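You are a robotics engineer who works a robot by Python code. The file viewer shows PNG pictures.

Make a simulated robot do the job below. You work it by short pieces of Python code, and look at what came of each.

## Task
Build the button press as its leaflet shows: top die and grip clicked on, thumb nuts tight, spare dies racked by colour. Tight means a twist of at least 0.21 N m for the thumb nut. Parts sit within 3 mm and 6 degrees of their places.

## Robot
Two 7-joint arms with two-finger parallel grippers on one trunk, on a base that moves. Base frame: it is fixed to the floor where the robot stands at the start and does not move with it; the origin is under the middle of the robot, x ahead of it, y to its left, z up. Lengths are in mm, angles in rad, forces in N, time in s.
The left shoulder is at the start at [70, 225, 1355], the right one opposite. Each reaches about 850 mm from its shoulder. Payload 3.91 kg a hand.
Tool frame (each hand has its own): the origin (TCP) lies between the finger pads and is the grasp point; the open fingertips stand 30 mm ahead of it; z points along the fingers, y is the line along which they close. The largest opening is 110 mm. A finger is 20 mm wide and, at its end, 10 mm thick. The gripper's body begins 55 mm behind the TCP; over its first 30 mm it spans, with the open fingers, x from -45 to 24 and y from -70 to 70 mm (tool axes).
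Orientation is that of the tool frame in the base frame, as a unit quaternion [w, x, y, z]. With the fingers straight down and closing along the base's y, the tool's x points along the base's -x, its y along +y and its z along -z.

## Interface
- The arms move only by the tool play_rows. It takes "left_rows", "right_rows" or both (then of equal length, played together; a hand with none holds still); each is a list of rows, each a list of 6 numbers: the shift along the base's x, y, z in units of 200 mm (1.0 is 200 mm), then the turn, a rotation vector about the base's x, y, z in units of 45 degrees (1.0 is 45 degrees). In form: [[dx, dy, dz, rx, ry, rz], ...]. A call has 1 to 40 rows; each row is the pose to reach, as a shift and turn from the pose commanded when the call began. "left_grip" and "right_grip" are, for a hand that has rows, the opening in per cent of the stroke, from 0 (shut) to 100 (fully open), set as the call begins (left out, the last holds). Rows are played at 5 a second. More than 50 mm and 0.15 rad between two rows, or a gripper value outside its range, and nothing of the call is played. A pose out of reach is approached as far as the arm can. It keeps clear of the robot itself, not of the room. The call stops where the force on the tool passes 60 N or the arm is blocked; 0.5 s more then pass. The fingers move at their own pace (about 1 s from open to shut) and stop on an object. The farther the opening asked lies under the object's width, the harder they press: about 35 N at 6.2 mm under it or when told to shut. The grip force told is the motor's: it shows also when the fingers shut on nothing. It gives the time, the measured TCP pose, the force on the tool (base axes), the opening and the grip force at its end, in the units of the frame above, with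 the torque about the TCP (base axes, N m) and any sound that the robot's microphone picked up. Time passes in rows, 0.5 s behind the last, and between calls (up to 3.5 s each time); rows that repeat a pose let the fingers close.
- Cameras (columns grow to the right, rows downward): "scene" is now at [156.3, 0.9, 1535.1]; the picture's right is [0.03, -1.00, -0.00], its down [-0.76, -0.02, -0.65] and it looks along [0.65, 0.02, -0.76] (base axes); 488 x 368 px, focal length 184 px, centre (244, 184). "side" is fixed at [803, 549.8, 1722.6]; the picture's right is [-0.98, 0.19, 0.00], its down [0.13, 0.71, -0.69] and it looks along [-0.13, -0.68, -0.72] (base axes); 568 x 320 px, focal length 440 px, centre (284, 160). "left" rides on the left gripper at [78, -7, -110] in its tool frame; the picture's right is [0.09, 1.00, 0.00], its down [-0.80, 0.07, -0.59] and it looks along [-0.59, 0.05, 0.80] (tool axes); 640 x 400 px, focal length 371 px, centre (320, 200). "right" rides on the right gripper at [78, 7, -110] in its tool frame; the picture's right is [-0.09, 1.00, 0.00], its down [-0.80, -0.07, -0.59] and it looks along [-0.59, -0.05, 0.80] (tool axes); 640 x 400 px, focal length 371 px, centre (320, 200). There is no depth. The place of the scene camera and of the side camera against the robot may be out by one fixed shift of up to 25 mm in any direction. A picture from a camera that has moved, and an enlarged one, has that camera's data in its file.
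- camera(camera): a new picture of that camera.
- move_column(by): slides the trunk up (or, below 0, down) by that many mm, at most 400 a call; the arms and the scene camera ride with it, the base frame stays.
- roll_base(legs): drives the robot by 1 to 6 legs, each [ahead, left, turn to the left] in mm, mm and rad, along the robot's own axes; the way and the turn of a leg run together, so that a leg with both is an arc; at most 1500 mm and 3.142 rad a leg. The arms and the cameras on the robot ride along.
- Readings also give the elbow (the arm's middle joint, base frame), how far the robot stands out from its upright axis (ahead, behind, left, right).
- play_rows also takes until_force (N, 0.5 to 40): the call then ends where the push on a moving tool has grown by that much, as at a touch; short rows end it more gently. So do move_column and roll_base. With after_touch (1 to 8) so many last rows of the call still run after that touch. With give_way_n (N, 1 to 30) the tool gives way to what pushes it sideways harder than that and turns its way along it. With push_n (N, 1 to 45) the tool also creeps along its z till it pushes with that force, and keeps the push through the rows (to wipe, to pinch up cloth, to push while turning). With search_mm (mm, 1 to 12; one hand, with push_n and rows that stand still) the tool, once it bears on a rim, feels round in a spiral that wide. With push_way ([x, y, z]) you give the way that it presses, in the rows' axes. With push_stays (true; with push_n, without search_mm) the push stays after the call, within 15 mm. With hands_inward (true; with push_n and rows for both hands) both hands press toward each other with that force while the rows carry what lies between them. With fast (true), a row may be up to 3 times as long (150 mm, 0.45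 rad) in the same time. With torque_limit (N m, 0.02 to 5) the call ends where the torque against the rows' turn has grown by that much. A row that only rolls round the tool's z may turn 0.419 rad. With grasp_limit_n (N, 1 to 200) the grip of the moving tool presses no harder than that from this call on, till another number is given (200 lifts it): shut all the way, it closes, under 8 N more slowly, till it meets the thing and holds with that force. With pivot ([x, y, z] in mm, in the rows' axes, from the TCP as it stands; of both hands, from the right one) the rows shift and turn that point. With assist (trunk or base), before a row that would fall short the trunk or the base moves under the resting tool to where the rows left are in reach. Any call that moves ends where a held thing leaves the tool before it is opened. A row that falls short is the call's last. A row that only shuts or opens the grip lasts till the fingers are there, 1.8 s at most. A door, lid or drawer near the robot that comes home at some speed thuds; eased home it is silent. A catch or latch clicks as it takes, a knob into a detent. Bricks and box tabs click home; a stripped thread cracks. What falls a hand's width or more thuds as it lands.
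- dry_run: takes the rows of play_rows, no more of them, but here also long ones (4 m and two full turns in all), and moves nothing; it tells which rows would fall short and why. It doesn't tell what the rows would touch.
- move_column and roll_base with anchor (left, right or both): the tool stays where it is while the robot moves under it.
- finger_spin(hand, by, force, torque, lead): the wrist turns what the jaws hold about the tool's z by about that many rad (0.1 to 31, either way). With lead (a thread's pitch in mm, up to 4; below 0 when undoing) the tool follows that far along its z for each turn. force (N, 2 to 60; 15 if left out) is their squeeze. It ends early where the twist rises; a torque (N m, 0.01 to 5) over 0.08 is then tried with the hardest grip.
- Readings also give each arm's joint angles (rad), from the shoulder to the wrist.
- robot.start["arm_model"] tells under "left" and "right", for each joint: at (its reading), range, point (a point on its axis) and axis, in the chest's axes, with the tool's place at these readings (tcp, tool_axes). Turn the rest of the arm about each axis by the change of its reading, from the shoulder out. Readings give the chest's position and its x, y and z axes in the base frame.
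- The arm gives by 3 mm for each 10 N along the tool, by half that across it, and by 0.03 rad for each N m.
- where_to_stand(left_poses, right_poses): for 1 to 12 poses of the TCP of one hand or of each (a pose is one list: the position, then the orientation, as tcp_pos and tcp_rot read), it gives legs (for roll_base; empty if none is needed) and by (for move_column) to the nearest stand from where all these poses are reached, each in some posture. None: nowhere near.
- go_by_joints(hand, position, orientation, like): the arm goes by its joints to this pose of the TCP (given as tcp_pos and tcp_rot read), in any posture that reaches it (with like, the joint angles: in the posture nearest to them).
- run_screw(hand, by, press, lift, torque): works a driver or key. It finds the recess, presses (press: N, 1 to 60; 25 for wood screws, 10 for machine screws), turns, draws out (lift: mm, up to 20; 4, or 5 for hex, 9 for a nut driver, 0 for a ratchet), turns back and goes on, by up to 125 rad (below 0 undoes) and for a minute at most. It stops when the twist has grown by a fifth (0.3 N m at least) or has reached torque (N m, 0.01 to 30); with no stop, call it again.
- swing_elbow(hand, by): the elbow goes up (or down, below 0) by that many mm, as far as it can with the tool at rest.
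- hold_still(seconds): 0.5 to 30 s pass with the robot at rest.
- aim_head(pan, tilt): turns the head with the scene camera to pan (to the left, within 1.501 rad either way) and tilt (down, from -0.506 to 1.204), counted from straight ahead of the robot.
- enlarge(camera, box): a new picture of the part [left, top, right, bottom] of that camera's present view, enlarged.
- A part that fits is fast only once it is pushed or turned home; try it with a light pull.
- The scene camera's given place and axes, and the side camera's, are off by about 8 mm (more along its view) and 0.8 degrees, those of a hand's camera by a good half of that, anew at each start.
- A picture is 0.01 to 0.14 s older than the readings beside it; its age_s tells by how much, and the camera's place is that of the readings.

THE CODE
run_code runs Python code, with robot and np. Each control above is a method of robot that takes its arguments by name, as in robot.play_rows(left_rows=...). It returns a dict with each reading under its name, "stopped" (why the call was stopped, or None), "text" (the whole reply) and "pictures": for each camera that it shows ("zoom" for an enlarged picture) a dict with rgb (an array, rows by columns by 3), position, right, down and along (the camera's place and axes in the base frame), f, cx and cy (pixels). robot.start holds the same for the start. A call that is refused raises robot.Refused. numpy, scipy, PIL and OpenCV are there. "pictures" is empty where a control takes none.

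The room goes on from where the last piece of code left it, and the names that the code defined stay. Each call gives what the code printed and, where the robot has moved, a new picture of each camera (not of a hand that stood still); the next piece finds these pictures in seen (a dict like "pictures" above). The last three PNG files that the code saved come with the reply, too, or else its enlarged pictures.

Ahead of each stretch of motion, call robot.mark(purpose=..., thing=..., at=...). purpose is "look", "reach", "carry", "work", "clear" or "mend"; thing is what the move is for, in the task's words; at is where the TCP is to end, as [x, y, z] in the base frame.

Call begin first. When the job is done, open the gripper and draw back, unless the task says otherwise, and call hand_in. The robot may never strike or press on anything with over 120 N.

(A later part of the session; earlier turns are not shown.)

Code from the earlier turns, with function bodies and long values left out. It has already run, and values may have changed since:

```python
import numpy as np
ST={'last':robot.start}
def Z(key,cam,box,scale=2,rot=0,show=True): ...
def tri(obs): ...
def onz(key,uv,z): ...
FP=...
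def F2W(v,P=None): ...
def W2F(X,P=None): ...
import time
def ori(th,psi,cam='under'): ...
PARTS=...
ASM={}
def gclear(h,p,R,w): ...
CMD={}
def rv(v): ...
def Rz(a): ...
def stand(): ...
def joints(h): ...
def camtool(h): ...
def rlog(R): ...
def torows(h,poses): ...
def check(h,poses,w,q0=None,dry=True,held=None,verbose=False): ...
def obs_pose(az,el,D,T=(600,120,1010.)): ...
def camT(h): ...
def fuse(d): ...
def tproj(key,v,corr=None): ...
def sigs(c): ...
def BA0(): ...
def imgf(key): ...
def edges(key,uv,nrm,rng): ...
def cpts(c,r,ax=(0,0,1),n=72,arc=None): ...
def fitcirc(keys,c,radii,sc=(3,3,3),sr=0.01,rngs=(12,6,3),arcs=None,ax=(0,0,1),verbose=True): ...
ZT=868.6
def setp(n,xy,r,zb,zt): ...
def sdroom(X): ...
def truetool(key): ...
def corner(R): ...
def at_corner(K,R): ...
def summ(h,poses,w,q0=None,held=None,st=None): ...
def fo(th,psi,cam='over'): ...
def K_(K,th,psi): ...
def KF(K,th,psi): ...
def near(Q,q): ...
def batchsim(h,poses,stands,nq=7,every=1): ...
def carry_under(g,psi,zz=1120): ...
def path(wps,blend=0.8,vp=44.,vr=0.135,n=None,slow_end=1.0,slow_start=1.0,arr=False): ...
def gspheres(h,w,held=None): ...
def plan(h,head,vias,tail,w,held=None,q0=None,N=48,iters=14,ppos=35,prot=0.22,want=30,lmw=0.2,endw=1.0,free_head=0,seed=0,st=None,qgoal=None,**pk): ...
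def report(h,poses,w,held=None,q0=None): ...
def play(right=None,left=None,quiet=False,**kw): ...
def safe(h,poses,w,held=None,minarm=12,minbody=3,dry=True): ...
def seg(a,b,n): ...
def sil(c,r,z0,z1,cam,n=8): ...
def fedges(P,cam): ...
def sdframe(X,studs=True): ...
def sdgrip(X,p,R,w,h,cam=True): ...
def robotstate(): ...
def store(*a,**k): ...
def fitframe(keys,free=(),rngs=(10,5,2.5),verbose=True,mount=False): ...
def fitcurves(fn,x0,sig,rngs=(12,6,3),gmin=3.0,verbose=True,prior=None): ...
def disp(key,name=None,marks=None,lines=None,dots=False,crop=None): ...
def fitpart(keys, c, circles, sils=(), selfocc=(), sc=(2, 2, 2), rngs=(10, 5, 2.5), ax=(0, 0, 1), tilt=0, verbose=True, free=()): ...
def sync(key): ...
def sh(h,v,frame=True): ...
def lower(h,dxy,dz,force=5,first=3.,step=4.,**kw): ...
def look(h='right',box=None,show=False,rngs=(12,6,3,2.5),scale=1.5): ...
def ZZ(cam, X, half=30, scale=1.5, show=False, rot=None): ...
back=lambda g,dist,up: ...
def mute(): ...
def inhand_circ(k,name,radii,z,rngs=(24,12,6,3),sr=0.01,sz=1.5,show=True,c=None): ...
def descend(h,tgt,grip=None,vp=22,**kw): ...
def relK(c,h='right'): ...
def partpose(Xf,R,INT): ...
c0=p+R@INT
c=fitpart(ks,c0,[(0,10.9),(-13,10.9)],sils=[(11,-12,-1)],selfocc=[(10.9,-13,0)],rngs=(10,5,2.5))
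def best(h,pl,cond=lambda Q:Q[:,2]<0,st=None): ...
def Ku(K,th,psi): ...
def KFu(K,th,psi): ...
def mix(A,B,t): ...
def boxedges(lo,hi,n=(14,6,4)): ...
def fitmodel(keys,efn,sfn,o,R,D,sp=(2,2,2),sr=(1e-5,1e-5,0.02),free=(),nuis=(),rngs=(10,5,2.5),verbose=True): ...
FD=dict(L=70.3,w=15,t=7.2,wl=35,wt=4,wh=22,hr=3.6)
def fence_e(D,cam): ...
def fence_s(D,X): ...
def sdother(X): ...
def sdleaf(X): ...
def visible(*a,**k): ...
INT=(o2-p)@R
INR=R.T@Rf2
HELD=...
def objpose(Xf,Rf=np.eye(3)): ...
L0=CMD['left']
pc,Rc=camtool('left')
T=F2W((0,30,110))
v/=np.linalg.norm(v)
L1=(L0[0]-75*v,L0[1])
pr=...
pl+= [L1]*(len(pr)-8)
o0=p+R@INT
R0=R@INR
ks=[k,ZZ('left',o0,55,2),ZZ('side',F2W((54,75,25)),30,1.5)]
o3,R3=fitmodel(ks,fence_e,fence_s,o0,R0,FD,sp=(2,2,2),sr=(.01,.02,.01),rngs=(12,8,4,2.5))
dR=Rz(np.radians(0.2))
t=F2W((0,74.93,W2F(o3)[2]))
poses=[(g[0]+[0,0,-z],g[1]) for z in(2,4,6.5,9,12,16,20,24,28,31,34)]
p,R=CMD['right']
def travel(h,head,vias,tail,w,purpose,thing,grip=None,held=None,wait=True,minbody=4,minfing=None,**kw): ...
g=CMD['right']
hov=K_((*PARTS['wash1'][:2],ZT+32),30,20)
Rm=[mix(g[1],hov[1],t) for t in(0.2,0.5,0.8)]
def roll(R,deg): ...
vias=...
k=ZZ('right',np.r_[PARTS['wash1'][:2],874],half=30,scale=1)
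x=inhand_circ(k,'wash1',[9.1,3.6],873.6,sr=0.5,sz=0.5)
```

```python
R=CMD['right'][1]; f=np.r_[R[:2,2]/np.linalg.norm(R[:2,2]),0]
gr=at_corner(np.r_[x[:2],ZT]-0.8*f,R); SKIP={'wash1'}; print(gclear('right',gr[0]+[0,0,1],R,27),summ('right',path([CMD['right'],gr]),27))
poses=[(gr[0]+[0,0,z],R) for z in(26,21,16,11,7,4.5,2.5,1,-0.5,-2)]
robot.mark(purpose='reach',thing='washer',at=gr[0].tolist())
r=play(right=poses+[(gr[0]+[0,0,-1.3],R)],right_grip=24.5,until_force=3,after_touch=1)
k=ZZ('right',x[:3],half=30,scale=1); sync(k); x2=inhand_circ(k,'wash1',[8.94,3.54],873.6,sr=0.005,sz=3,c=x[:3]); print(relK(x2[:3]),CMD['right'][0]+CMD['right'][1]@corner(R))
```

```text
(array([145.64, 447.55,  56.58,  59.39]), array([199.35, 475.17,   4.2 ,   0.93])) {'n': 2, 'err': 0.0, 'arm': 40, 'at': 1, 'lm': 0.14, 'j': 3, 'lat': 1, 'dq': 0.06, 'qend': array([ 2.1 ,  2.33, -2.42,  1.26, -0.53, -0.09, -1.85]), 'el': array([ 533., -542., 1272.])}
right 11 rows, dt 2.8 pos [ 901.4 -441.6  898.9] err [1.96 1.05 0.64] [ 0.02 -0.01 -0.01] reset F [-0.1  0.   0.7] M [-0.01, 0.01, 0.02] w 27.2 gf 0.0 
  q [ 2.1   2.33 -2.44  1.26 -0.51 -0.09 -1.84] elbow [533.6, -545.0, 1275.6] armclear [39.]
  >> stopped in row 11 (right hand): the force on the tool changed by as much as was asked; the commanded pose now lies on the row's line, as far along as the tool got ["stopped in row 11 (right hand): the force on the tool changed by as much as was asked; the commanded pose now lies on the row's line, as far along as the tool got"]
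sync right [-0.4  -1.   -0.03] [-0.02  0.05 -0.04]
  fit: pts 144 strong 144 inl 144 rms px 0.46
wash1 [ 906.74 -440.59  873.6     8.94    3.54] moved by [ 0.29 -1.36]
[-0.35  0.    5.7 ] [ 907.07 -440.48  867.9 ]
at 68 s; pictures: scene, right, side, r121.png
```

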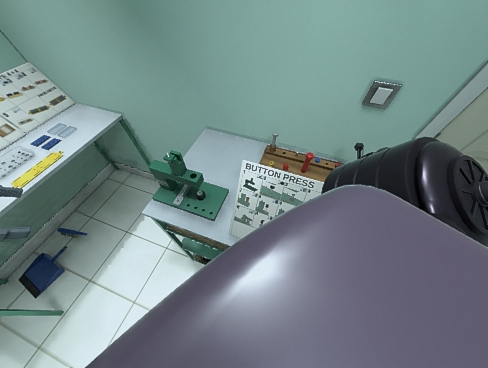

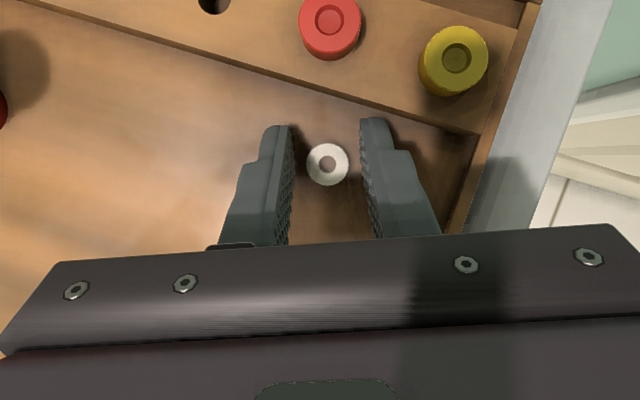

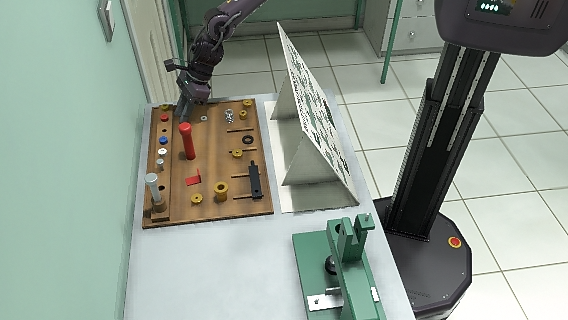

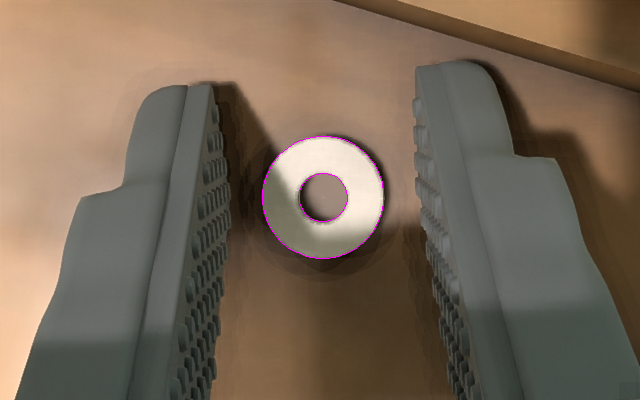

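```python
def turnto(R,psi):
    return Rz(np.radians(psi)+FP['yaw']-np.arctan2(R[1,2],R[0,2]))@R
g=(CMD['right'][0]+[0,0,0.3],CMD['right'][1]); INT=(x2[:3]-g[0])@g[1]; HELD=[(*(INT+np.array([0,0,-2.5])@g[1]),9.5)]; PARTS.pop('wash1'); SKIP=set()
Rp=turnto(g[1],-8); hov=partpose((-54.05,74.93,36),Rp,INT); ST['held']=HELD
r=travel('right',[g,(g[0]+[-2,0,25],g[1]),(g[0]+[-15,0,80],g[1])],[K_((810,-250,1070),35,20),K_((700,20,1100),45,25),KF((-105,0,150),40,5)],[partpose((-62,70,66),Rp,INT),hov],18,'carry','washer',grip=0,held=HELD,iters=22)
k=look(); p,R=CMD['right']; c0=p+R@INT; print('from grasp',W2F(c0))
ks=[ZZ('right',c0,20,1),ZZ('left',c0,22,1)]; kl=look('left')
c=fitpart(ks,c0,[(0,8.94),(0,3.54),(-5,8.94)],sils=[],selfocc=[(8.9,-5,-0.3)],rngs=(16,8,4,2.5)); print(W2F(c),'in tool',(c-p)@R,INT)
for kk in ks: disp(kk,dots=True,marks=[F2W((-54.05,74.93,25))])
```

```text
cost 18.8 {'n': 27, 'err': 0.0, 'arm': 44, 'at': 13, 'lm': 0.15, 'j': 2, 'lat': 4, 'dq': 0.25, 'qend': array([ 1.46, -0.08, -2.35,  0.89, -1.26,  0.  ,  0.8 ]), 'el': array([ 490.,  -15., 1340.])}
body[leaf,frame,parts,room] [58.  4. 55. 58.] fing [49.  8.  4. -0.] held [51. -1. 18. -7.]
Traceback (most recent call last):
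  File "code65", line 6, in <module>
    r=travel('right',[g,(g[0]+[-2,0,25],g[1]),(g[0]+[-15,0,80],g[1])],[K_((810,-250,1070),35,20),K_((700,20,1100),45,25),KF((-105,0,150),40,5)],[partpose((-62,70,66),Rp,INT),hov],18,'carry','washer',grip=0,held=HELD,iters=22)
  File "code63", line 7, in travel
    s=safe(h,pr,w,held,dry=False,minbody=minbody); ST['pr']=pr
  File "code42", line 19, in safe
    assert s['err']<1.5 and s['arm']>=minarm and b.min()>=minbody and len(poses)<=40,s
           ^^^^^^^^^^^^^^^^^^^^^^^^^^^^^^^^^^^^^^^^^^^^^^^^^^^^^^^^^^^^^^^^^^^^^^^^^
AssertionError: {'n': 28, 'err': 0.0, 'arm': 42, 'at': 0, 'lm': 0.13, 'j': 3, 'lat': 0, 'dq': 0.25, 'qend': array([ 1.46, -0.08, -2.35,  0.89, -1.26,  0.  ,  0.8 ]), 'el': array([ 490.,  -15., 1340.])}
at 68 s; pictures: none, as the robot has not moved
```

```python
print(gclear('right',*hov,18))
r=travel('right',[g,(g[0]+[-2,0,25],g[1]),(g[0]+[-15,0,80],g[1])],ST['vias'],[partpose((-88,68,52),Rp,INT),hov],18,'carry','washer',grip=0,held=HELD,iters=12,ppos=20,prot=0.12,minbody=6)
def measure_held(circles,selfocc,cams=('right','left'),half=20,rngs=(16,8,4,2.5),marks=None,sils=(),tilt=0,show=True,sc=(2,2,2)):
    k=look(); p,R=CMD['right']; c0=p+R@INT; print('from grasp',W2F(c0))
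    if 'left' in cams: look('left')
    ks=[ZZ(c,c0,half,1) for c in cams]
    c=fitpart(ks,c0,circles,sils=sils,selfocc=selfocc,rngs=rngs,tilt=tilt,sc=sc); print('fit',W2F(c),'in tool',(c-p)@R,INT,'axis',np.degrees(ST['axis'][:2]@Rz(FP['yaw'])[:2,:2]))
    if show:
        for kk in ks: disp(kk,dots=True,marks=marks)
    return c,ks
c,ks=measure_held([(0,8.94),(0,3.54),(-5,8.94)],[(8.9,-5,-0.3)],marks=[F2W((-54.05,74.93,25))])
```

```text
(array([154.36,   3.97, 327.79, 109.03]), array([218.93,   8.36, 314.24,  50.53]))
cost 18.4 {'n': 26, 'err': 0.0, 'arm': 43, 'at': 15, 'lm': 0.16, 'j': 2, 'lat': 4, 'dq': 0.26, 'qend': array([ 1.47, -0.09, -2.36,  0.9 , -1.26,  0.02,  0.81]), 'el': array([ 488.,  -15., 1341.])}
body[leaf,frame,parts,room] [53.  4. 55. 58.] fing [33.  8.  4. -0.] held [38. -1. 18. -7.]
Traceback (most recent call last):
  File "code66", line 3, in <module>
    r=travel('right',[g,(g[0]+[-2,0,25],g[1]),(g[0]+[-15,0,80],g[1])],ST['vias'],[partpose((-88,68,52),Rp,INT),hov],18,'carry','washer',grip=0,held=HELD,iters=12,ppos=20,prot=0.12,minbody=6)
  File "code63", line 7, in travel
    s=safe(h,pr,w,held,dry=False,minbody=minbody); ST['pr']=pr
  File "code42", line 19, in safe
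    assert s['err']<1.5 and s['arm']>=minarm and b.min()>=minbody and len(poses)<=40,s
           ^^^^^^^^^^^^^^^^^^^^^^^^^^^^^^^^^^^^^^^^^^^^^^^^^^^^^^^^^^^^^^^^^^^^^^^^^
AssertionError: {'n': 27, 'err': 0.0, 'arm': 42, 'at': 0, 'lm': 0.13, 'j': 3, 'lat': 0, 'dq': 0.26, 'qend': array([ 1.47, -0.09, -2.36,  0.9 , -1.26,  0.02,  0.81]), 'el': array([ 488.,  -15., 1341.])}
at 68 s; pictures: none, as the robot has not moved
```

```python
Rp=turnto(g[1],-8); Rp=rv(Rp[:,1]*np.radians(3))@Rp; print('tilt',np.degrees(np.arccos(-Rp[2,2]))); hov=partpose((-54.05,74.93,35),Rp,INT); print(gclear('right',*hov,18))
assert np.degrees(np.arccos(-Rp[2,2]))>32
r=travel('right',[g,(g[0]+[-2,0,25],g[1]),(g[0]+[-15,0,80],g[1])],ST['vias'],[partpose((-85,68,54),Rp,INT),hov],18,'carry','washer',grip=0,held=HELD,iters=10,ppos=15,prot=0.1,minbody=6)
def measure_held(circles,selfocc,cams=('right','left'),half=20,rngs=(16,8,4,2.5),marks=None,sils=(),tilt=0,show=True,sc=(2,2,2)):
    k=look(); p,R=CMD['right']; c0=p+R@INT; print('from grasp',W2F(c0))
    if 'left' in cams: look('left')
    ks=[ZZ(c,c0,half,1) for c in cams]
    c=fitpart(ks,c0,circles,sils=sils,selfocc=selfocc,rngs=rngs,tilt=tilt,sc=sc,ax=R@INAX); print('fit',W2F(c),'in tool',(c-p)@R,INT,'axis',np.degrees(ST['axis']@Rz(FP['yaw']))[:2])
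    if show:
        for kk in ks: disp(kk,dots=True,marks=marks)
    return c,ks
INAX=np.array([0,0,1.])@g[1]
c,ks=measure_held([(0,8.94),(0,3.54),(-5,8.94)],[(8.9,-5,-0.3)],marks=[F2W((-54.05,74.93,25))])
```

```text
tilt 33.164665647653436
(array([152.58,  11.31, 330.28, 104.07]), array([219.05,   7.75, 314.4 ,  49.56]))
cost 19.2 {'n': 26, 'err': 0.0, 'arm': 43, 'at': 15, 'lm': 0.13, 'j': 5, 'lat': 23, 'dq': 0.27, 'qend': array([ 1.44, -0.14, -2.39,  0.85, -1.29,  0.01,  0.81]), 'el': array([ 475.,  -12., 1334.])}
body[leaf,frame,parts,room] [46. 11. 55. 58.] fing [28.  8.  4. -0.] held [32. -2. 18. -7.]
right 27 rows, dt 7.0 pos [541.1 181.2 944.4] err [-0.47 -0.99  0.81] [-0.02 -0.08 -0.21]  F [-0.2 -0.8  0. ] M [0.01, -0.01, 0.0] w 16.6 gf 34.8 
  q [ 1.45 -0.12 -2.35  0.88 -1.3  -0.04  0.82] elbow [482.7, -18.3, 1339.1] armclear [78.]
  posture off plan by 0.05
  fit: pts 59 strong 59 inl 52 rms px 0.71
   ('right', 20) [-0.4  -0.21 -0.47] [ 0.01 -0.04 -0.01]
sync right [ 0.34 -1.49  1.21] [ 0.11 -0.03 -0.14]
from grasp [-53.7   73.38  36.3 ]
  fit: pts 167 strong 166 inl 163 rms px 0.53
   ('left', 20) [-0.72  0.31  0.27] [-0.05 -0.09 -0.05]
sync left [ 0.02  0.05 -0.21] [ 0.01 -0.02  0.07]
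  fit: pts 144 strong 143 inl 105 rms px 0.56
fit [-53.94  73.23  35.76] in tool [-8.07  0.18 25.49] [-7.59  0.   25.16] axis [-3.01  0.3 ]
at 75 s; pictures: scene, right, side, r124.png, l125.png
```

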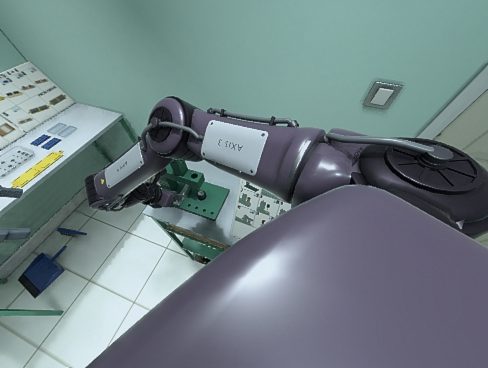

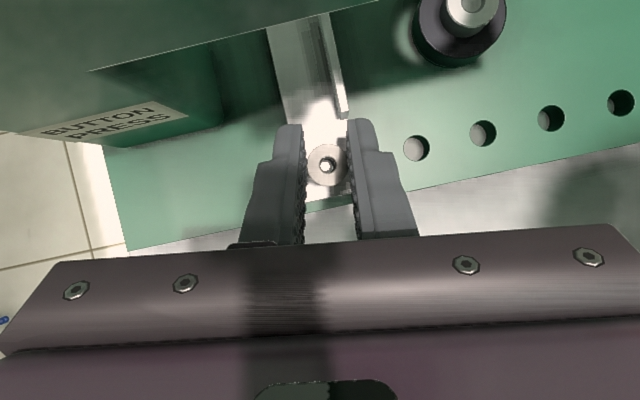

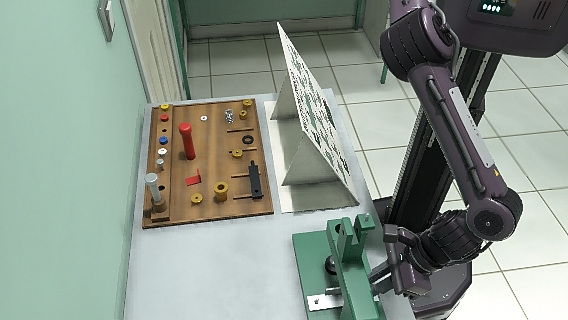

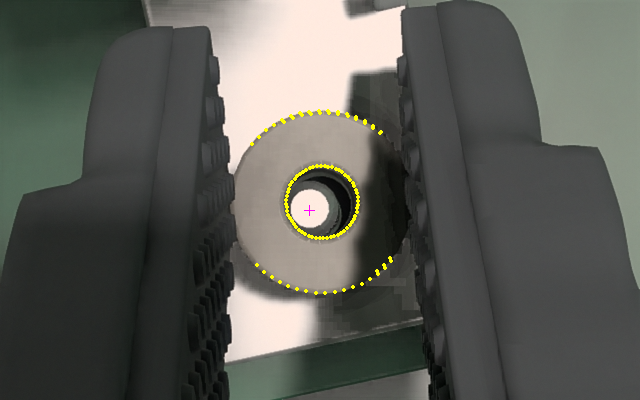

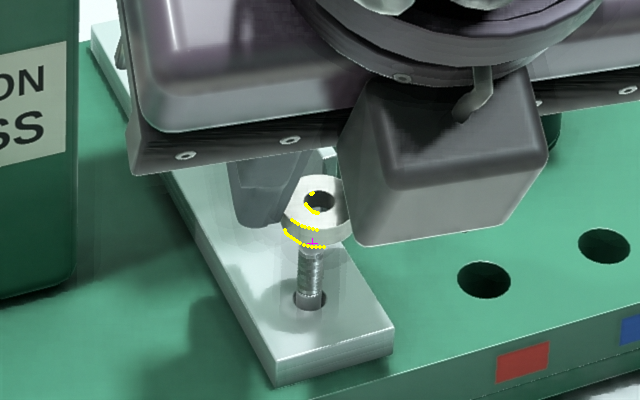

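```python
dxy=np.array([-54.05,74.93])-W2F(c)[:2]-[0.15,0]; SKIP={'fence'}
for dz in(18,21,23): print(dz,gclear('right',*sh('right',(*dxy,-dz)),24),summ('right',[sh('right',(*dxy,-dz))],24)['lm'])
robot.mark(purpose='carry',thing='washer',at=sh('right',(*dxy,-21.5))[0].tolist())
r=lower('right',dxy,21.5,force=4,first=2.5,step=3.5)
k=look(); p,R=CMD['right']; print('washer top',W2F(p+R@INT)); kk=ZZ('left',p+R@INT,22,1,show=True)
```

```text
18 (array([163.68,  22.15, 325.01,  87.37]), array([216.41,   4.6 , 310.74,  32.89])) 0.18
21 (array([165.75,  22.15, 324.13,  84.37]), array([216.49,   4.6 , 310.58,  29.89])) 0.18
23 (array([167.13,  22.15, 323.55,  82.37]), array([216.55,   4.6 , 310.48,  27.89])) 0.17
right 7 rows, dt 1.8 pos [541.6 183.5 922.9] err [-0.05  1.19 -0.48] [-0.13 -0.04 -0.03]  F [ 0.4 -0.8  0.4] M [-0.01, 0.03, 0.03] w 16.5 gf 34.8 
  q [ 1.34 -0.13 -2.27  0.74 -1.32 -0.14  0.73] elbow [476.6, -23.7, 1310.6] armclear [86.]
  went [ -0.34   2.88 -21.98]
  fit: pts 52 strong 52 inl 41 rms px 0.72
   ('right', 21) [ 0.26 -0.12  0.5 ] [0. 0. 0.]
sync right [ 0.32 -0.63 -1.1 ] [-0.11  0.09 -0.01]
washer top [-53.66  74.52  13.64]
at 77 s; pictures: scene, right, side, l127.png
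```

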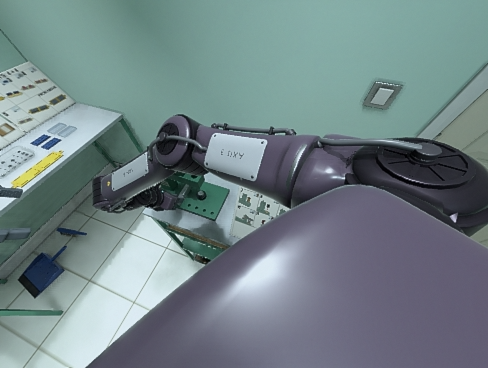

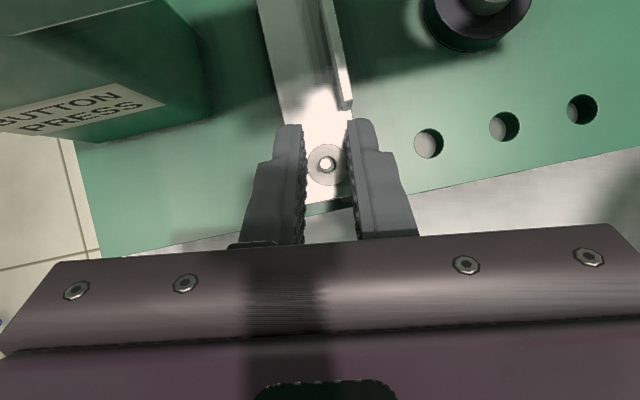

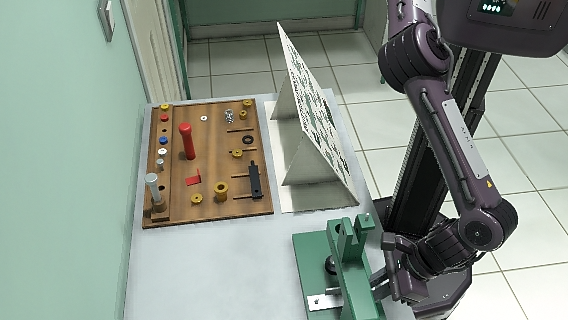

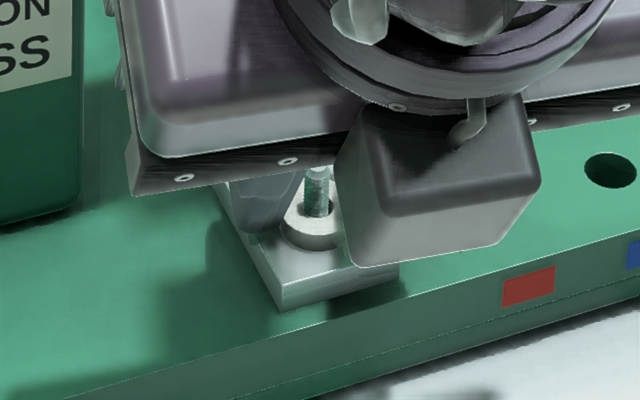

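```python
ASM['washF']=(-54.05,74.93,9,7,12.2); ST['held']=[]; SKIP=set()
def stroke(side,th,a0,a1,K=24,cam='over',n=12):
    out=[]
    for a in np.linspace(a0,a1,n): out.append(at_corner(F2W((side*54.05,74.93,K)),fo(th,a+(180 if side>0 else 0),cam)))
    return out
ST['useother']=False
STS=[(x,y,hd,z) for x in(166,60) for y in(-263,-150,-50,50,150,250) for hd in(0.0,0.4,0.8,1.125,1.45) for z in(1300,1385)]
t0=time.time(); out={}
for name,h,ps in(('F right','right',stroke(-1,40,45,-45)),('F left','left',stroke(-1,40,45,-45)),('B right','right',stroke(1,40,-45,45))):
    S,b=batchsim(h,ps,STS); out[name]=S; print(name)
    for k in np.argsort(-S)[:9]: print('  ',STS[k],round(S[k]),b[k])
    k=STS.index((166,-263,1.125,1385)); print('  here',S[k],b.get(k))
m=np.minimum(np.maximum(out['F right'],out['F left']),out['B right'])
for k in np.argsort(-m)[:8]: print(STS[k],[round(v[k]) for v in out.values()])
ST['useother']=True; print(time.time()-t0)
```

```text
F right
   (60, 250, 0.0, 1385) 45 (array([ 0.87,  0.85, -1.58,  1.78, -0.31, -0.43, -1.91]), array([ 0.59,  0.28, -1.31,  1.49,  0.06, -1.71, -1.24]), 87, np.float64(0.3), np.float64(0.14))
   (60, 150, 0.0, 1385) 42 (array([ 0.95,  0.57, -1.67,  1.67, -0.33, -0.57, -1.78]), array([ 0.65, -0.03, -1.35,  1.19,  0.  , -1.72, -1.15]), 87, np.float64(0.28), np.float64(0.14))
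   (60, -150, 0.8, 1385) 40 (array([ 0.87,  0.64, -1.47,  1.56, -0.39, -0.93, -1.31]), array([ 0.83, -0.13, -0.85,  0.58, -0.15, -1.73, -0.78]), 76, np.float64(0.27), np.float64(0.17))
   (60, 250, 0.8, 1385) 34 (array([ 0.06,  1.67, -1.49,  2.11,  0.61, -0.4 , -1.78]), array([-0.36,  0.91, -0.48,  2.04,  0.32, -1.74, -1.12]), 87, np.float64(0.27), np.float64(0.52))
   (60, 250, 0.4, 1385) 34 (array([ 0.77,  1.34, -1.72,  2.02,  0.05, -0.45, -1.85]), array([ 0.28,  0.67, -0.98,  1.81,  0.05, -1.78, -1.09]), 87, np.float64(0.22), np.float64(0.18))
   (60, 50, 0.4, 1385) 24 (array([ 0.84,  0.76, -1.58,  1.79, -0.22, -0.79, -1.65]), array([ 0.6 ,  0.09, -1.16,  1.22,  0.06, -1.85, -1.05]), 87, np.float64(0.16), np.float64(0.14))
   (60, 150, 1.125, 1385) 22 (array([-0.71,  1.66, -0.93,  2.14,  0.91, -0.62, -1.65]), array([-0.44,  0.92, -0.44,  2.01,  0.74, -1.86, -1.26]), 86, np.float64(0.15), np.float64(0.13))
   (60, 150, 0.4, 1385) 22 (array([ 1.04,  1.04, -1.91,  1.95, -0.03, -0.66, -1.65]), array([ 0.42,  0.37, -1.01,  1.56, -0.17, -1.86, -0.91]), 80, np.float64(0.14), np.float64(0.17))
   (60, -263, 1.45, 1385) 20 (array([-0.07,  0.91, -0.35,  1.72, -0.21, -1.02, -1.58]), array([ 0.57,  0.4 , -0.45,  0.92,  0.24, -1.87, -1.07]), 75, np.float64(0.13), np.float64(0.13))
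  here 17.398652154113037 (array([ 1.03,  0.57, -1.63,  1.52, -0.75, -1.06, -0.64]), array([ 1.  , -0.2 , -0.63,  0.2 , -0.46, -1.69, -0.33]), 17, np.float64(0.17), np.float64(0.23))
F left
   (60, -150, 0.4, 1385) 87 (array([ 0.85,  0.48, -1.38,  1.44, -0.59, -1.18, -0.97]), array([ 1.26,  0.67, -1.93,  1.26, -0.39,  0.31, -2.1 ]), 87, np.float64(0.64), np.float64(0.14))
   (60, -263, 0.4, 1385) 87 (array([ 0.88,  0.65, -1.37,  1.39, -0.51, -0.95, -1.11]), array([ 1.22,  0.66, -1.83,  0.91, -0.53,  0.59, -2.32]), 87, np.float64(0.68), np.float64(0.16))
   (60, -50, 0.4, 1385) 87 (array([ 0.66,  0.28, -1.33,  1.44, -0.02, -1.39, -1.51]), array([ 0.93,  0.59, -1.41,  1.37, -0.66, -0.04, -2.28]), 87, np.float64(0.61), np.float64(0.14))
   (60, -150, 0.0, 1385) 87 (array([ 0.12,  0.84, -0.71,  1.8 ,  0.05, -1.29, -1.58]), array([ 0.22,  1.2 , -0.7 ,  1.56, -0.6 ,  0.13, -2.36]), 87, np.float64(0.64), np.float64(0.14))
   (166, -150, 0.4, 1385) 87 (array([ 0.49,  0.73, -1.3 ,  1.84,  0.16, -1.31, -1.65]), array([ 0.76,  0.99, -1.29,  1.61, -0.65,  0.08, -2.41]), 87, np.float64(0.59), np.float64(0.14))
   (60, -263, 0.0, 1385) 87 (array([ 0.45,  1.19, -1.04,  1.71, -0.47, -0.96, -0.91]), array([ 0.65,  1.31, -1.25,  1.29, -0.49,  0.48, -2.35]), 87, np.float64(0.65), np.float64(0.17))
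   (166, -263, 0.8, 1300) 86 (array([ 1.02,  0.46, -1.37,  1.59, -0.83, -1.01, -1.04]), array([ 1.37,  0.45, -1.75,  1.08, -0.81,  0.52, -2.43]), 87, np.float64(0.57), np.float64(0.15))
   (166, -150, 0.8, 1385) 85 (array([ 0.71,  0.3 , -1.47,  1.54, -0.13, -1.21, -1.58]), array([ 1.1 ,  0.39, -1.63,  1.21, -0.73,  0.22, -2.44]), 87, np.float64(0.57), np.float64(0.14))
   (166, -263, 0.4, 1385) 85 (array([ 0.69,  0.95, -1.33,  1.77, -0.35, -1.04, -1.18]), array([ 1.05,  1.03, -1.63,  1.34, -0.59,  0.41, -2.44]), 87, np.float64(0.56), np.float64(0.14))
  here -45.0 (array([ 0.84, -0.01, -1.44,  1.09, -0.31, -0.86, -1.71]), array([ 1.22, -0.3 , -2.56,  0.31, -0.05,  1.07, -1.88]), 87, np.float64(-0.3), np.float64(0.5))
B right
   (166, 150, 1.125, 1300) 26 (array([ 1.96,  0.76,  2.2 ,  1.8 ,  1.28,  0.44, -1.97]), array([ 1.63,  0.04,  2.14,  1.67,  1.2 ,  0.68, -2.83]), 90, np.float64(0.18), np.float64(0.11))
   (60, 50, 1.45, 1300) 22 (array([ 2.71,  1.25,  1.78,  1.39,  1.05,  0.79, -1.78]), array([ 1.8 ,  0.77,  2.33,  1.22,  0.93,  1.12, -2.84]), 75, np.float64(0.15), np.float64(0.12))
   (60, 250, 1.45, 1300) 22 (array([ 1.26,  2.17, -2.28,  1.19, -0.88,  1.17,  2.86]), array([ 0.11,  1.81, -1.32,  1.32, -1.2 ,  0.71,  1.67]), 66, np.float64(0.14), np.float64(0.18))
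   (166, 50, 1.45, 1300) 20 (array([ 2.04,  0.98,  2.04,  1.79,  1.34,  0.37, -1.9 ]), array([ 1.64,  0.35,  2.13,  1.62,  1.24,  0.71, -2.74]), 90, np.float64(0.13), np.float64(0.1))
   (166, 250, 0.8, 1300) 19 (array([ 1.87,  0.55,  2.31,  1.69,  1.31,  0.51, -1.95]), array([ 1.59, -0.21,  2.09,  1.62,  1.23,  0.68, -2.87]), 90, np.float64(0.13), np.float64(0.12))
   (60, 250, 1.125, 1300) 16 (array([ 2.14,  1.22,  2.15,  1.21,  1.31,  0.84, -1.78]), array([ 1.51,  0.45,  2.04,  1.29,  1.28,  0.76, -2.9 ]), 73, np.float64(0.1), np.float64(0.14))
   (166, 150, 0.8, 1300) 14 (array([ 1.91,  0.37,  2.46,  1.72,  1.23,  0.42, -1.78]), array([ 1.66, -0.22,  2.26,  1.41,  1.29,  0.82, -2.56]), 90, np.float64(0.09), np.float64(0.11))
   (166, 50, 1.125, 1300) 12 (array([ 1.92,  0.54,  2.34,  1.78,  1.29,  0.3 , -1.74]), array([ 1.65,  0.02,  2.23,  1.41,  1.36,  0.77, -2.46]), 90, np.float64(0.08), np.float64(0.1))
   (166, -50, 1.45, 1300) 11 (array([ 2.43,  0.97,  2.17,  1.82,  0.89,  0.47, -1.85]), array([ 1.86,  0.47,  2.44,  1.44,  0.93,  1.02, -2.63]), 90, np.float64(0.08), np.float64(0.1))
  here -45.0 (array([ 0.98, -0.1 ,  1.14,  0.66,  1.15, -1.32,  0.13]), array([ 1.12,  0.11,  0.26,  0.03, -0.01, -1.8 ,  0.25]), 19, np.float64(-0.3), np.float64(0.76))
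(60, -50, 1.125, 1385) [3, -99, 1]
(166, -50, 1.125, 1300) [0, 37, 0]
(60, 150, 1.125, 1385) [22, -99, 0]
(166, -150, 1.125, 1385) [0, 33, 0]
(166, -150, 0.4, 1300) [-45, 60, -45]
(166, -150, 0.8, 1300) [-45, 70, -45]
(166, -263, 1.125, 1385) [17, -45, -45]
(166, -263, 1.125, 1300) [-45, 30, -45]
7.721548318862915
at 77 s; pictures: none, as the robot has not moved
```

```python
SKIP={'fence'}
for th in(25,32,40):
  for psi in(125,135,145,155,165):
    cl=[round(float(gclear('right',*KF((54.05+1*np.cos(np.radians(psi+180)),74.93+np.sin(np.radians(psi+180)),c),th,psi),22.5)[1][1]),1) for c in(20,16,12,8.5)]
    pl=KF((54,75,30),th,psi); print(th,psi,'fing',cl,'body',gclear('right',*pl,18)[0][1].round(),best('right',pl,lambda Q:Q[:,2]<9),best('right',KF((54,75,14),th,psi),lambda Q:Q[:,2]<9))
```

```text
25 125 fing [1.2, 1.2, 1.2, -0.2] body -11.0 (array([ 1.44,  0.69, -2.11,  1.11, -0.55,  0.37, -1.99]), 44, np.float64(0.45)) (array([ 1.43, -0.11,  2.26,  0.88,  1.08, -0.1 , -0.37]), 41, np.float64(0.29))
25 135 fing [0.4, 0.4, 0.4, 0.4] body -4.0 (array([ 1.45, -0.05,  2.28,  0.79,  1.16, -0.01, -0.5 ]), 50, np.float64(0.29)) (array([ 1.39, -0.03,  2.25,  0.71,  1.16, -0.03, -0.46]), 49, np.float64(0.31))
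25 145 fing [-0.5, -0.5, -0.5, -0.5] body 4.0 (array([ 1.47,  0.56, -2.26,  0.93, -0.53,  0.65, -2.25]), 41, np.float64(0.3)) (array([ 1.43,  0.54, -2.27,  0.88, -0.5 ,  0.66, -2.25]), 44, np.float64(0.3))
25 155 fing [-1.4, -1.5, -1.7, -1.7] body 13.0 (array([ 1.42,  0.49, -2.21,  0.78, -0.67,  0.76, -2.52]), 51, np.float64(0.35)) (array([ 1.38,  0.46, -2.22,  0.71, -0.64,  0.78, -2.52]), 50, np.float64(0.35))
25 165 fing [-0.7, -1.4, -1.4, -1.4] body 7.0 (array([ 1.4 ,  0.38, -2.27,  0.6 , -0.73,  0.91, -2.72]), 62, np.float64(0.28)) (array([ 1.34,  0.34, -2.29,  0.52, -0.71,  0.94, -2.72]), 51, np.float64(0.28))
32 125 fing [1.2, 1.2, 1.2, 1.2] body -5.0 (array([ 1.41,  0.76, -2.12,  1.14, -0.4 ,  0.42, -1.98]), 53, np.float64(0.45)) (array([ 1.4 , -0.06,  2.24,  0.86,  1.14, -0.24, -0.41]), 61, np.float64(0.32))
32 135 fing [0.6, 0.6, 0.6, 0.6] body 4.0 (array([ 1.46,  0.68, -2.26,  1.05, -0.34,  0.59, -2.05]), 44, np.float64(0.31)) (array([ 1.35,  0.06,  2.3 ,  0.64,  1.21, -0.1 , -0.5 ]), 70, np.float64(0.26))
32 145 fing [0.0, -0.4, -0.4, -0.6] body 13.0 (array([ 1.43,  0.61, -2.24,  0.91, -0.42,  0.74, -2.25]), 41, np.float64(0.33)) (array([ 1.07, -0.01,  1.13,  0.4 ,  1.17, -1.11,  0.05]), 46, np.float64(0.29))
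32 155 fing [-0.6, -1.6, -1.6, -1.6] body 19.0 (array([ 1.4 ,  0.51, -2.25,  0.74, -0.51,  0.9 , -2.45]), 42, np.float64(0.31)) (array([ 1.28,  0.43, -2.06,  0.52, -0.77,  0.89, -2.72]), 43, np.float64(0.28))
32 165 fing [1.4, -0.3, -0.3, -0.3] body 18.0 (array([ 1.32,  0.35, -2.29,  0.45, -0.66,  1.1 , -2.72]), 58, np.float64(0.27)) (array([ 0.86,  0.02,  0.65,  0.54,  0.18, -1.61,  0.84]), 38, np.float64(0.4))
40 125 fing [1.2, 1.2, 1.2, 1.2] body 2.0 (array([ 1.35,  0.81, -2.1 ,  1.15, -0.24,  0.48, -1.98]), 56, np.float64(0.46)) (array([ 1.35,  0.77, -2.19,  1.1 , -0.13,  0.5 , -1.91]), 49, np.float64(0.37))
40 135 fing [1.1, 0.6, 0.6, 0.6] body 12.0 (array([ 1.38,  0.73, -2.21,  1.02, -0.2 ,  0.67, -2.05]), 47, np.float64(0.36)) (array([ 1.01, -0.08,  1.22,  0.61,  1.14, -1.24,  0.1 ]), 52, np.float64(0.32))
40 145 fing [0.9, -0.0, -0.0, -0.4] body 23.0 (array([ 1.02,  0.01,  1.02,  0.45,  1.1 , -1.38,  0.12]), 54, np.float64(0.37)) (array([ 1.02,  0.03,  1.08,  0.38,  1.02, -1.32,  0.17]), 54, np.float64(0.35))
40 155 fing [1.2, -0.3, -1.7, -1.7] body 34.0 (array([ 0.98,  0.04,  0.83,  0.41,  0.76, -1.55,  0.37]), 49, np.float64(0.37)) (array([ 0.96,  0.05,  0.86,  0.39,  0.61, -1.52,  0.5 ]), 44, np.float64(0.35))
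40 165 fing [3.9, 1.3, 1.3, 1.3] body 41.0 (array([ 0.98,  0.1 ,  0.76,  0.32,  0.28, -1.61,  0.71]), 43, np.float64(0.28)) None
at 77 s; pictures: none, as the robot has not moved
```

```python
g=CMD['right']; SKIP={'fence','washF'}
hov=K_((*PARTS['wash2'][:2],ZT+30),34,75)
r=travel('right',[g,back(g,3,22),back(g,30,50)],[KF((-105,0,160),40,10),K_((700,20,1110),45,45),K_((815,-240,1090),36,65)],[(hov[0]+[-3,0,65],hov[1]),hov],27,'reach','washer',grip=24.5,iters=22)
k=ZZ('right',np.r_[PARTS['wash2'][:2],874],half=30,scale=1); sync(k); x=inhand_circ(k,'wash2',[8.94,3.54],873.6,sr=0.005,sz=1.5)
kk=ZZ('left',F2W((-54,75,12)),22,1,show=True)
```

```text
cost 21.4 {'n': 26, 'err': 0.0, 'arm': 44, 'at': 15, 'lm': 0.06, 'j': 5, 'lat': 2, 'dq': 0.26, 'qend': array([ 2.02,  2.24, -2.35,  1.06, -0.89,  0.52, -2.79]), 'el': array([ 552., -540., 1296.])}
body[leaf,frame,parts,room] [49. 17. 75. 83.] fing [62.  5. 25. 28.]
right 27 rows, dt 6.9 pos [ 844.4 -435.9  930.3] err [-0.85  1.27  1.24] [-0.14  0.32  0.14]  F [-0.1  0.2 -0.3] M [-0.02, 0.0, 0.0] w 26.5 gf 0.2 
  q [ 1.9   2.21 -2.4   1.14 -0.72  0.58 -2.65] elbow [556.8, -550.0, 1319.4] armclear [88.]
  posture off plan by 0.17
sync right [-0.46  0.54  0.86] [-0.12  0.28  0.15]
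  fit: pts 144 strong 144 inl 144 rms px 0.4
wash2 [ 847.66 -430.15  873.7     8.94    3.54] moved by [ 0.22 -1.17]
at 84 s; pictures: scene, right, side, r128.png, l129.png
```

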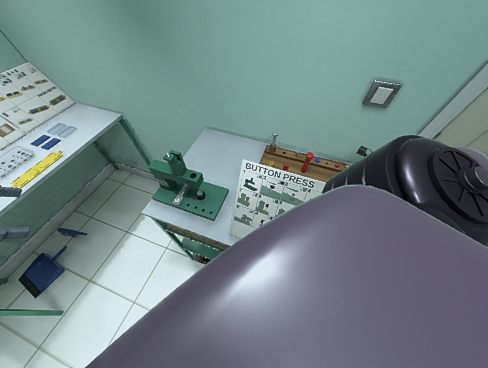

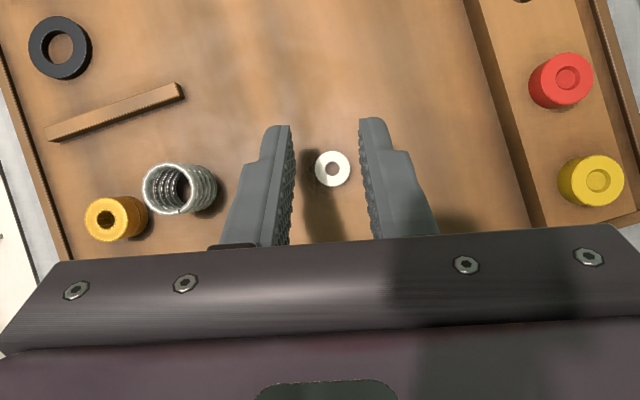

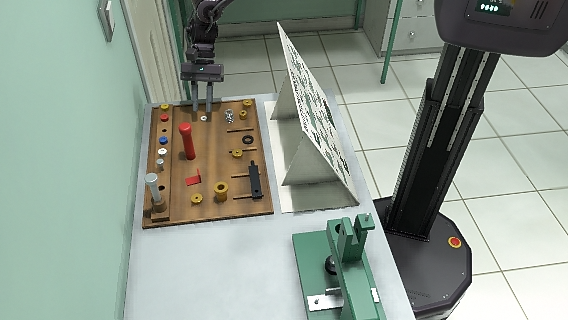

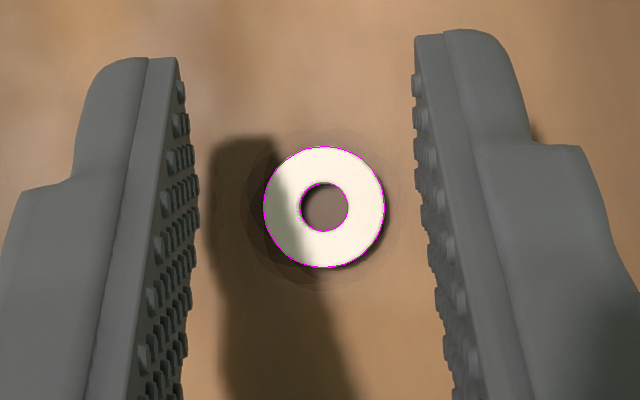

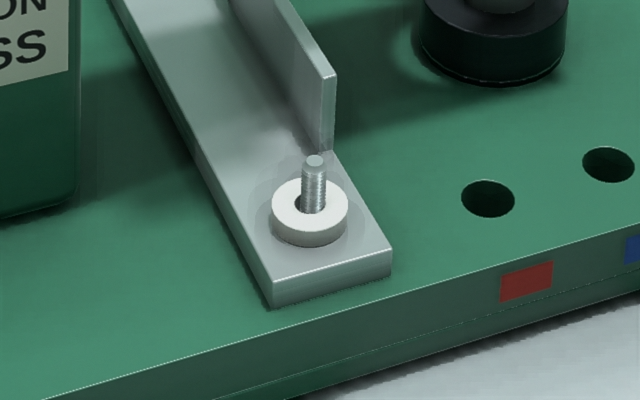

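```python
Z('r30','right',[70,150,230,255],1.6); Z('r31','right',[10,5,130,95],1,show=False)
print('ring',fitcirc(['r31','d2','r20'],np.r_[PARTS['ring'][:2],873.6],[15.7,9],sc=(2,2,1),sr=1,rngs=(12,6,3)))
td=tri([('r30',(230,425)),('d2',(1164,209))]); print('topdie',td)
gr=at_corner(np.r_[x[:2],x[2]-4.7],CMD['right'][1]); R=gr[1]; gr=(gr[0]-1.2*np.r_[R[:2,2]/np.linalg.norm(R[:2,2]),0],R); SKIP={'wash2'}
robot.mark(purpose='reach',thing='washer',at=gr[0].tolist())
descend('right',gr,vp=12)
k=ZZ('right',x[:3],half=30,scale=1); sync(k); x2=inhand_circ(k,'wash2',[8.94,3.54],873.6,sr=0.005,sz=3,c=x[:3],show=False); e=relK(x2[:3]); print(e)
```

```text
fit: pts 432 strong 432 inl 357 rms px 0.54
ring [ 733.54 -323.15  873.35   15.73    8.7 ]
topdie (array([ 735.69, -417.38,  889.57]), array([0.1, 0.1]))
right 5 rows, dt 1.9 pos [ 844.9 -437.1  898. ] err [-0.47  2.34 -1.5 ] [ 0.14 -0.37 -0.05]  F [ 0.1 -0.4  0. ] M [-0.01, 0.0, 0.02] w 26.5 gf 0.0 
  q [ 2.02  2.18 -2.56  1.03 -0.65  0.62 -2.67] elbow [565.1, -534.5, 1300.6] armclear [71.]
sync right [-0.36  1.35 -0.67] [ 0.15 -0.25 -0.01]
  fit: pts 144 strong 144 inl 143 rms px 0.58
wash2 [ 847.42 -430.29  873.21    8.94    3.54] moved by [-0.02 -1.32]
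[-0.55  0.45  4.99]
at 86 s; pictures: scene, right, side, r30.png
```

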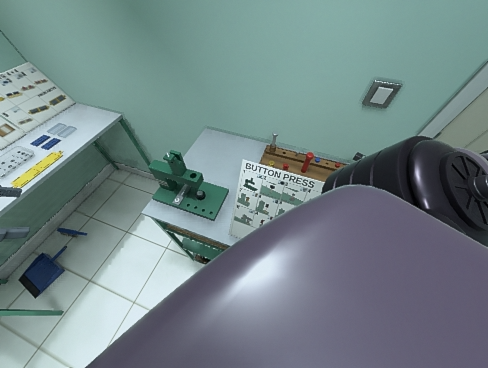

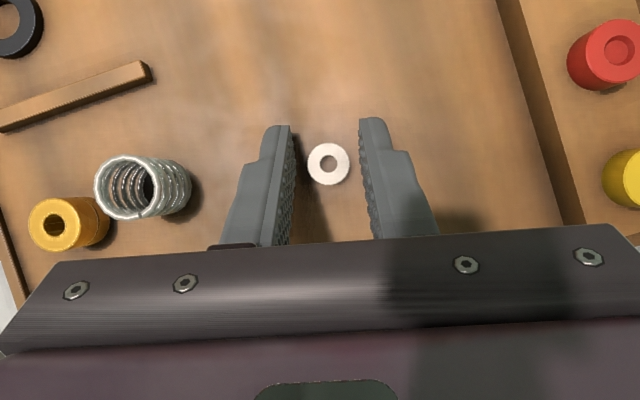

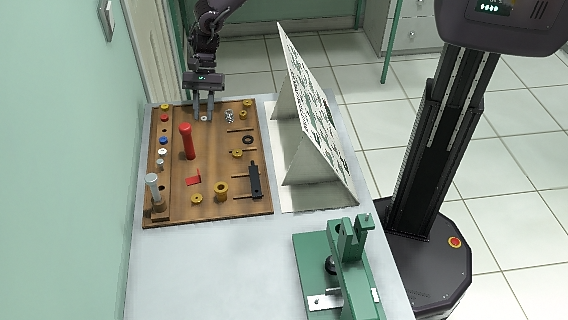

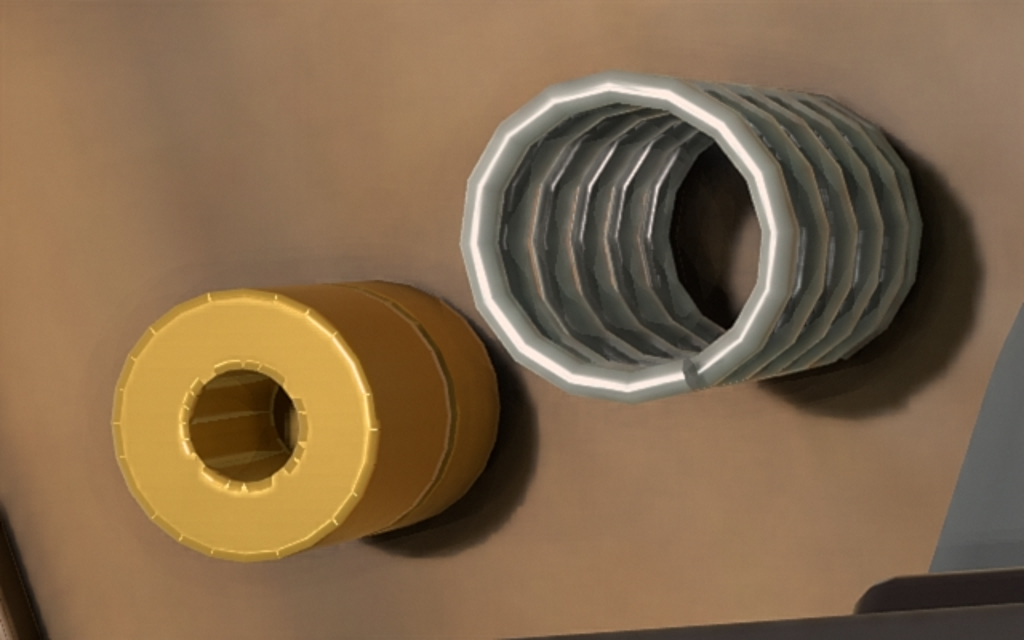

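```python
Z('r32','right',[10,140,210,265],1.2,show=False)
g=(CMD['right'][0]+CMD['right'][1][:,1]*e[1],CMD['right'][1]); INT=(x2[:3]-g[0])@g[1]; INAX=np.array([0,0,1.])@g[1]; HELD=[(*(INT+np.array([0,0,-2.5])@g[1]),9.5)]; PARTS.pop('wash2'); SKIP=set()
Rp=turnto(g[1],141); hov=partpose((54.05,74.93,37),Rp,INT); ST['held']=HELD; print(gclear('right',*hov,18))
r=travel('right',[g,(g[0]+[0,0,25],g[1]),(g[0]+[-3,8,70],g[1])],[K_((815,-230,1070),36,85),K_((750,0,1050),36,115)],[partpose((82,55,62),Rp,INT),hov],18,'carry','washer',grip=0,held=HELD,iters=20,minbody=6)
c,ks=measure_held([(0,8.94),(0,3.54),(-5,8.94)],[(8.9,-5,-0.3)],cams=('right','left','side'),marks=[F2W((54.05,74.93,25))])
```

```text
(array([149.15,  11.12, 231.08, 105.33]), array([211.12,   6.95, 258.29,  51.97]))
cost 20.5 {'n': 20, 'err': 0.0, 'arm': 37, 'at': 19, 'lm': 0.05, 'j': 3, 'lat': 0, 'dq': 0.15, 'qend': array([ 1.42,  0.65, -2.23,  0.96, -0.36,  0.7 , -2.17]), 'el': array([ 656., -151., 1337.])}
body[leaf,frame,parts,room] [72. 11. 51. 53.] fing [83.  7. 38. -0.] held [91.  0. 51. -7.]
right 21 rows, dt 5.6 pos [662.9 173.6 945.6] err [-0.07  0.76 -0.25] [-0.13  0.14 -0.1 ]  F [-0.5 -0.1  0.2] M [-0.01, 0.03, 0.01] w 15.6 gf 35.4 
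  q [ 1.39  0.68 -2.1   0.98 -0.48  0.65 -2.27] elbow [658.8, -160.1, 1334.1] armclear [39.]
  posture off plan by 0.17
  fit: pts 11 strong 11 inl 11 rms px 0.66
   ('right', 24) [-0.75  0.11  0.47] [-0.02 -0.04 -0.03]
sync right [-0.1  -1.18 -0.65] [-0.15  0.15 -0.13]
from grasp [53.92 73.76 36.33]
  fit: pts 374 strong 370 inl 359 rms px 0.45
   ('left', 24) [-0.78  0.44  0.31] [-0.07 -0.09  0.01]
sync left [ 1.2  -0.63  0.16] [ 0.07  0.05 -0.08]
  fit: pts 196 strong 196 inl 160 rms px 0.58
fit [53.02 74.35 37.8 ] in tool [-5.96 -0.12 24.93] [-7.66 -0.   25.55] axis [0.16 0.17]
at 91 s; pictures: scene, right, side, r133.png, l134.png, d135.png
```

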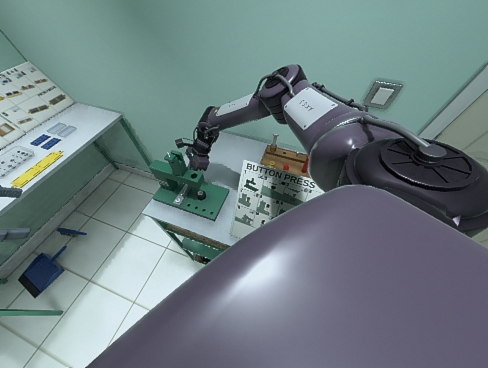

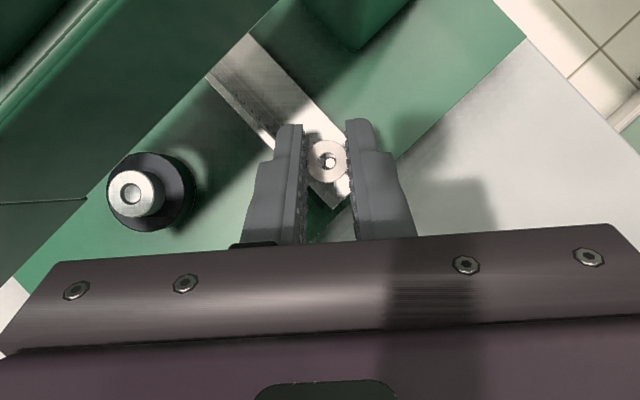

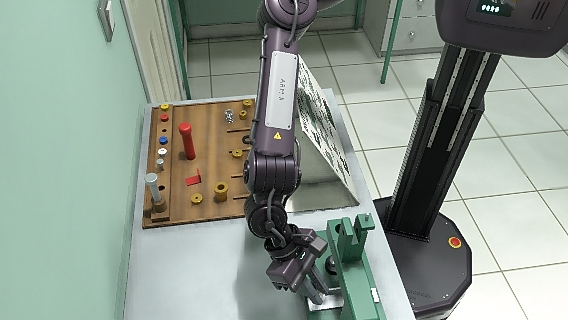

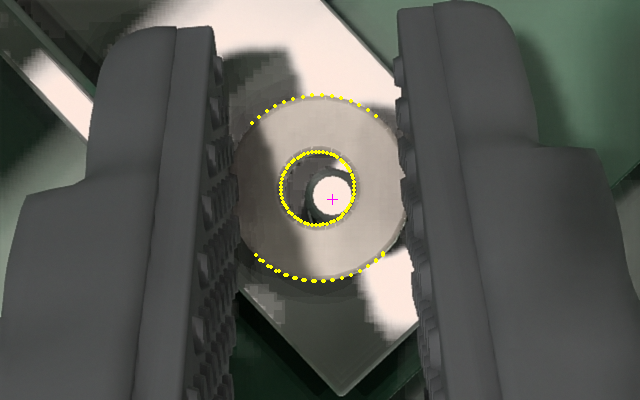

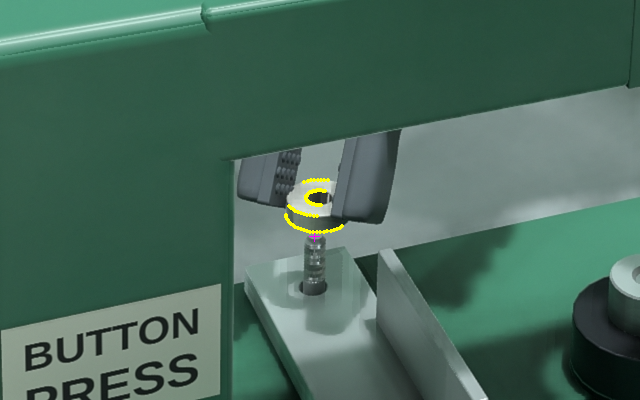

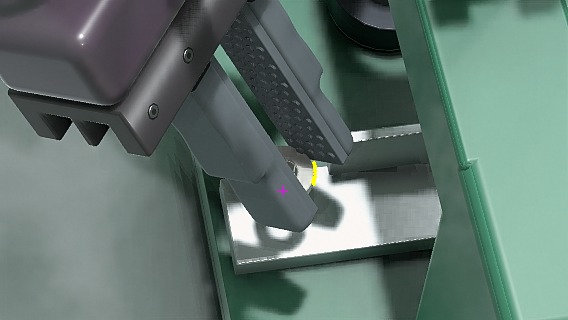

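```python
st_=W2F(onz(ks[0],(331,195),F2W((0,0,25))[2])); dxy=(0.5*(st_[:2]+[54.05,74.93]))-W2F(c)[:2]; print(st_,dxy); SKIP={'fence'}; INT=(c-CMD['right'][0])@CMD['right'][1]
for dz in(12,16,20): print(dz,gclear('right',*sh('right',(*dxy,-dz)),16)[1][1],gclear('right',*sh('right',(*dxy,-dz)),20.5)[1][1],summ('right',[sh('right',(*dxy,-dz))],24)['arm'])
robot.mark(purpose='carry',thing='washer',at=sh('right',(*dxy,-19))[0].tolist())
r=lower('right',dxy,19,force=4,first=2.5,step=3)
p,R=CMD['right']; print('washer top',W2F(p+R@INT)); kk=ZZ('left',p+R@INT,22,1,show=True); kk=ZZ('right',p+R@INT,22,1,show=True)
```

```text
[53.62 75.1  25.  ] [0.81 0.67]
12 3.107184056540508 1.0786556369743785 30
16 3.107184056540508 1.0786556369743785 30
20 3.083196544096186 0.9517214801743415 30
right 7 rows, dt 1.8 pos [663.9 173.2 926.3] err [0.2  0.83 0.13] [ 0.03 -0.02  0.04]  F [-0.7  0.3  0.1] M [-0.03, 0.01, 0.01] w 15.6 gf 35.0 
  q [ 1.33  0.64 -2.1   0.91 -0.46  0.67 -2.28] elbow [651.8, -153.5, 1319.4] armclear [29.]
  went [  0.99   1.5  -18.87]
washer top [53.85 75.1  18.81]
at 93 s; pictures: scene, right, side, l136.png, r137.png
```

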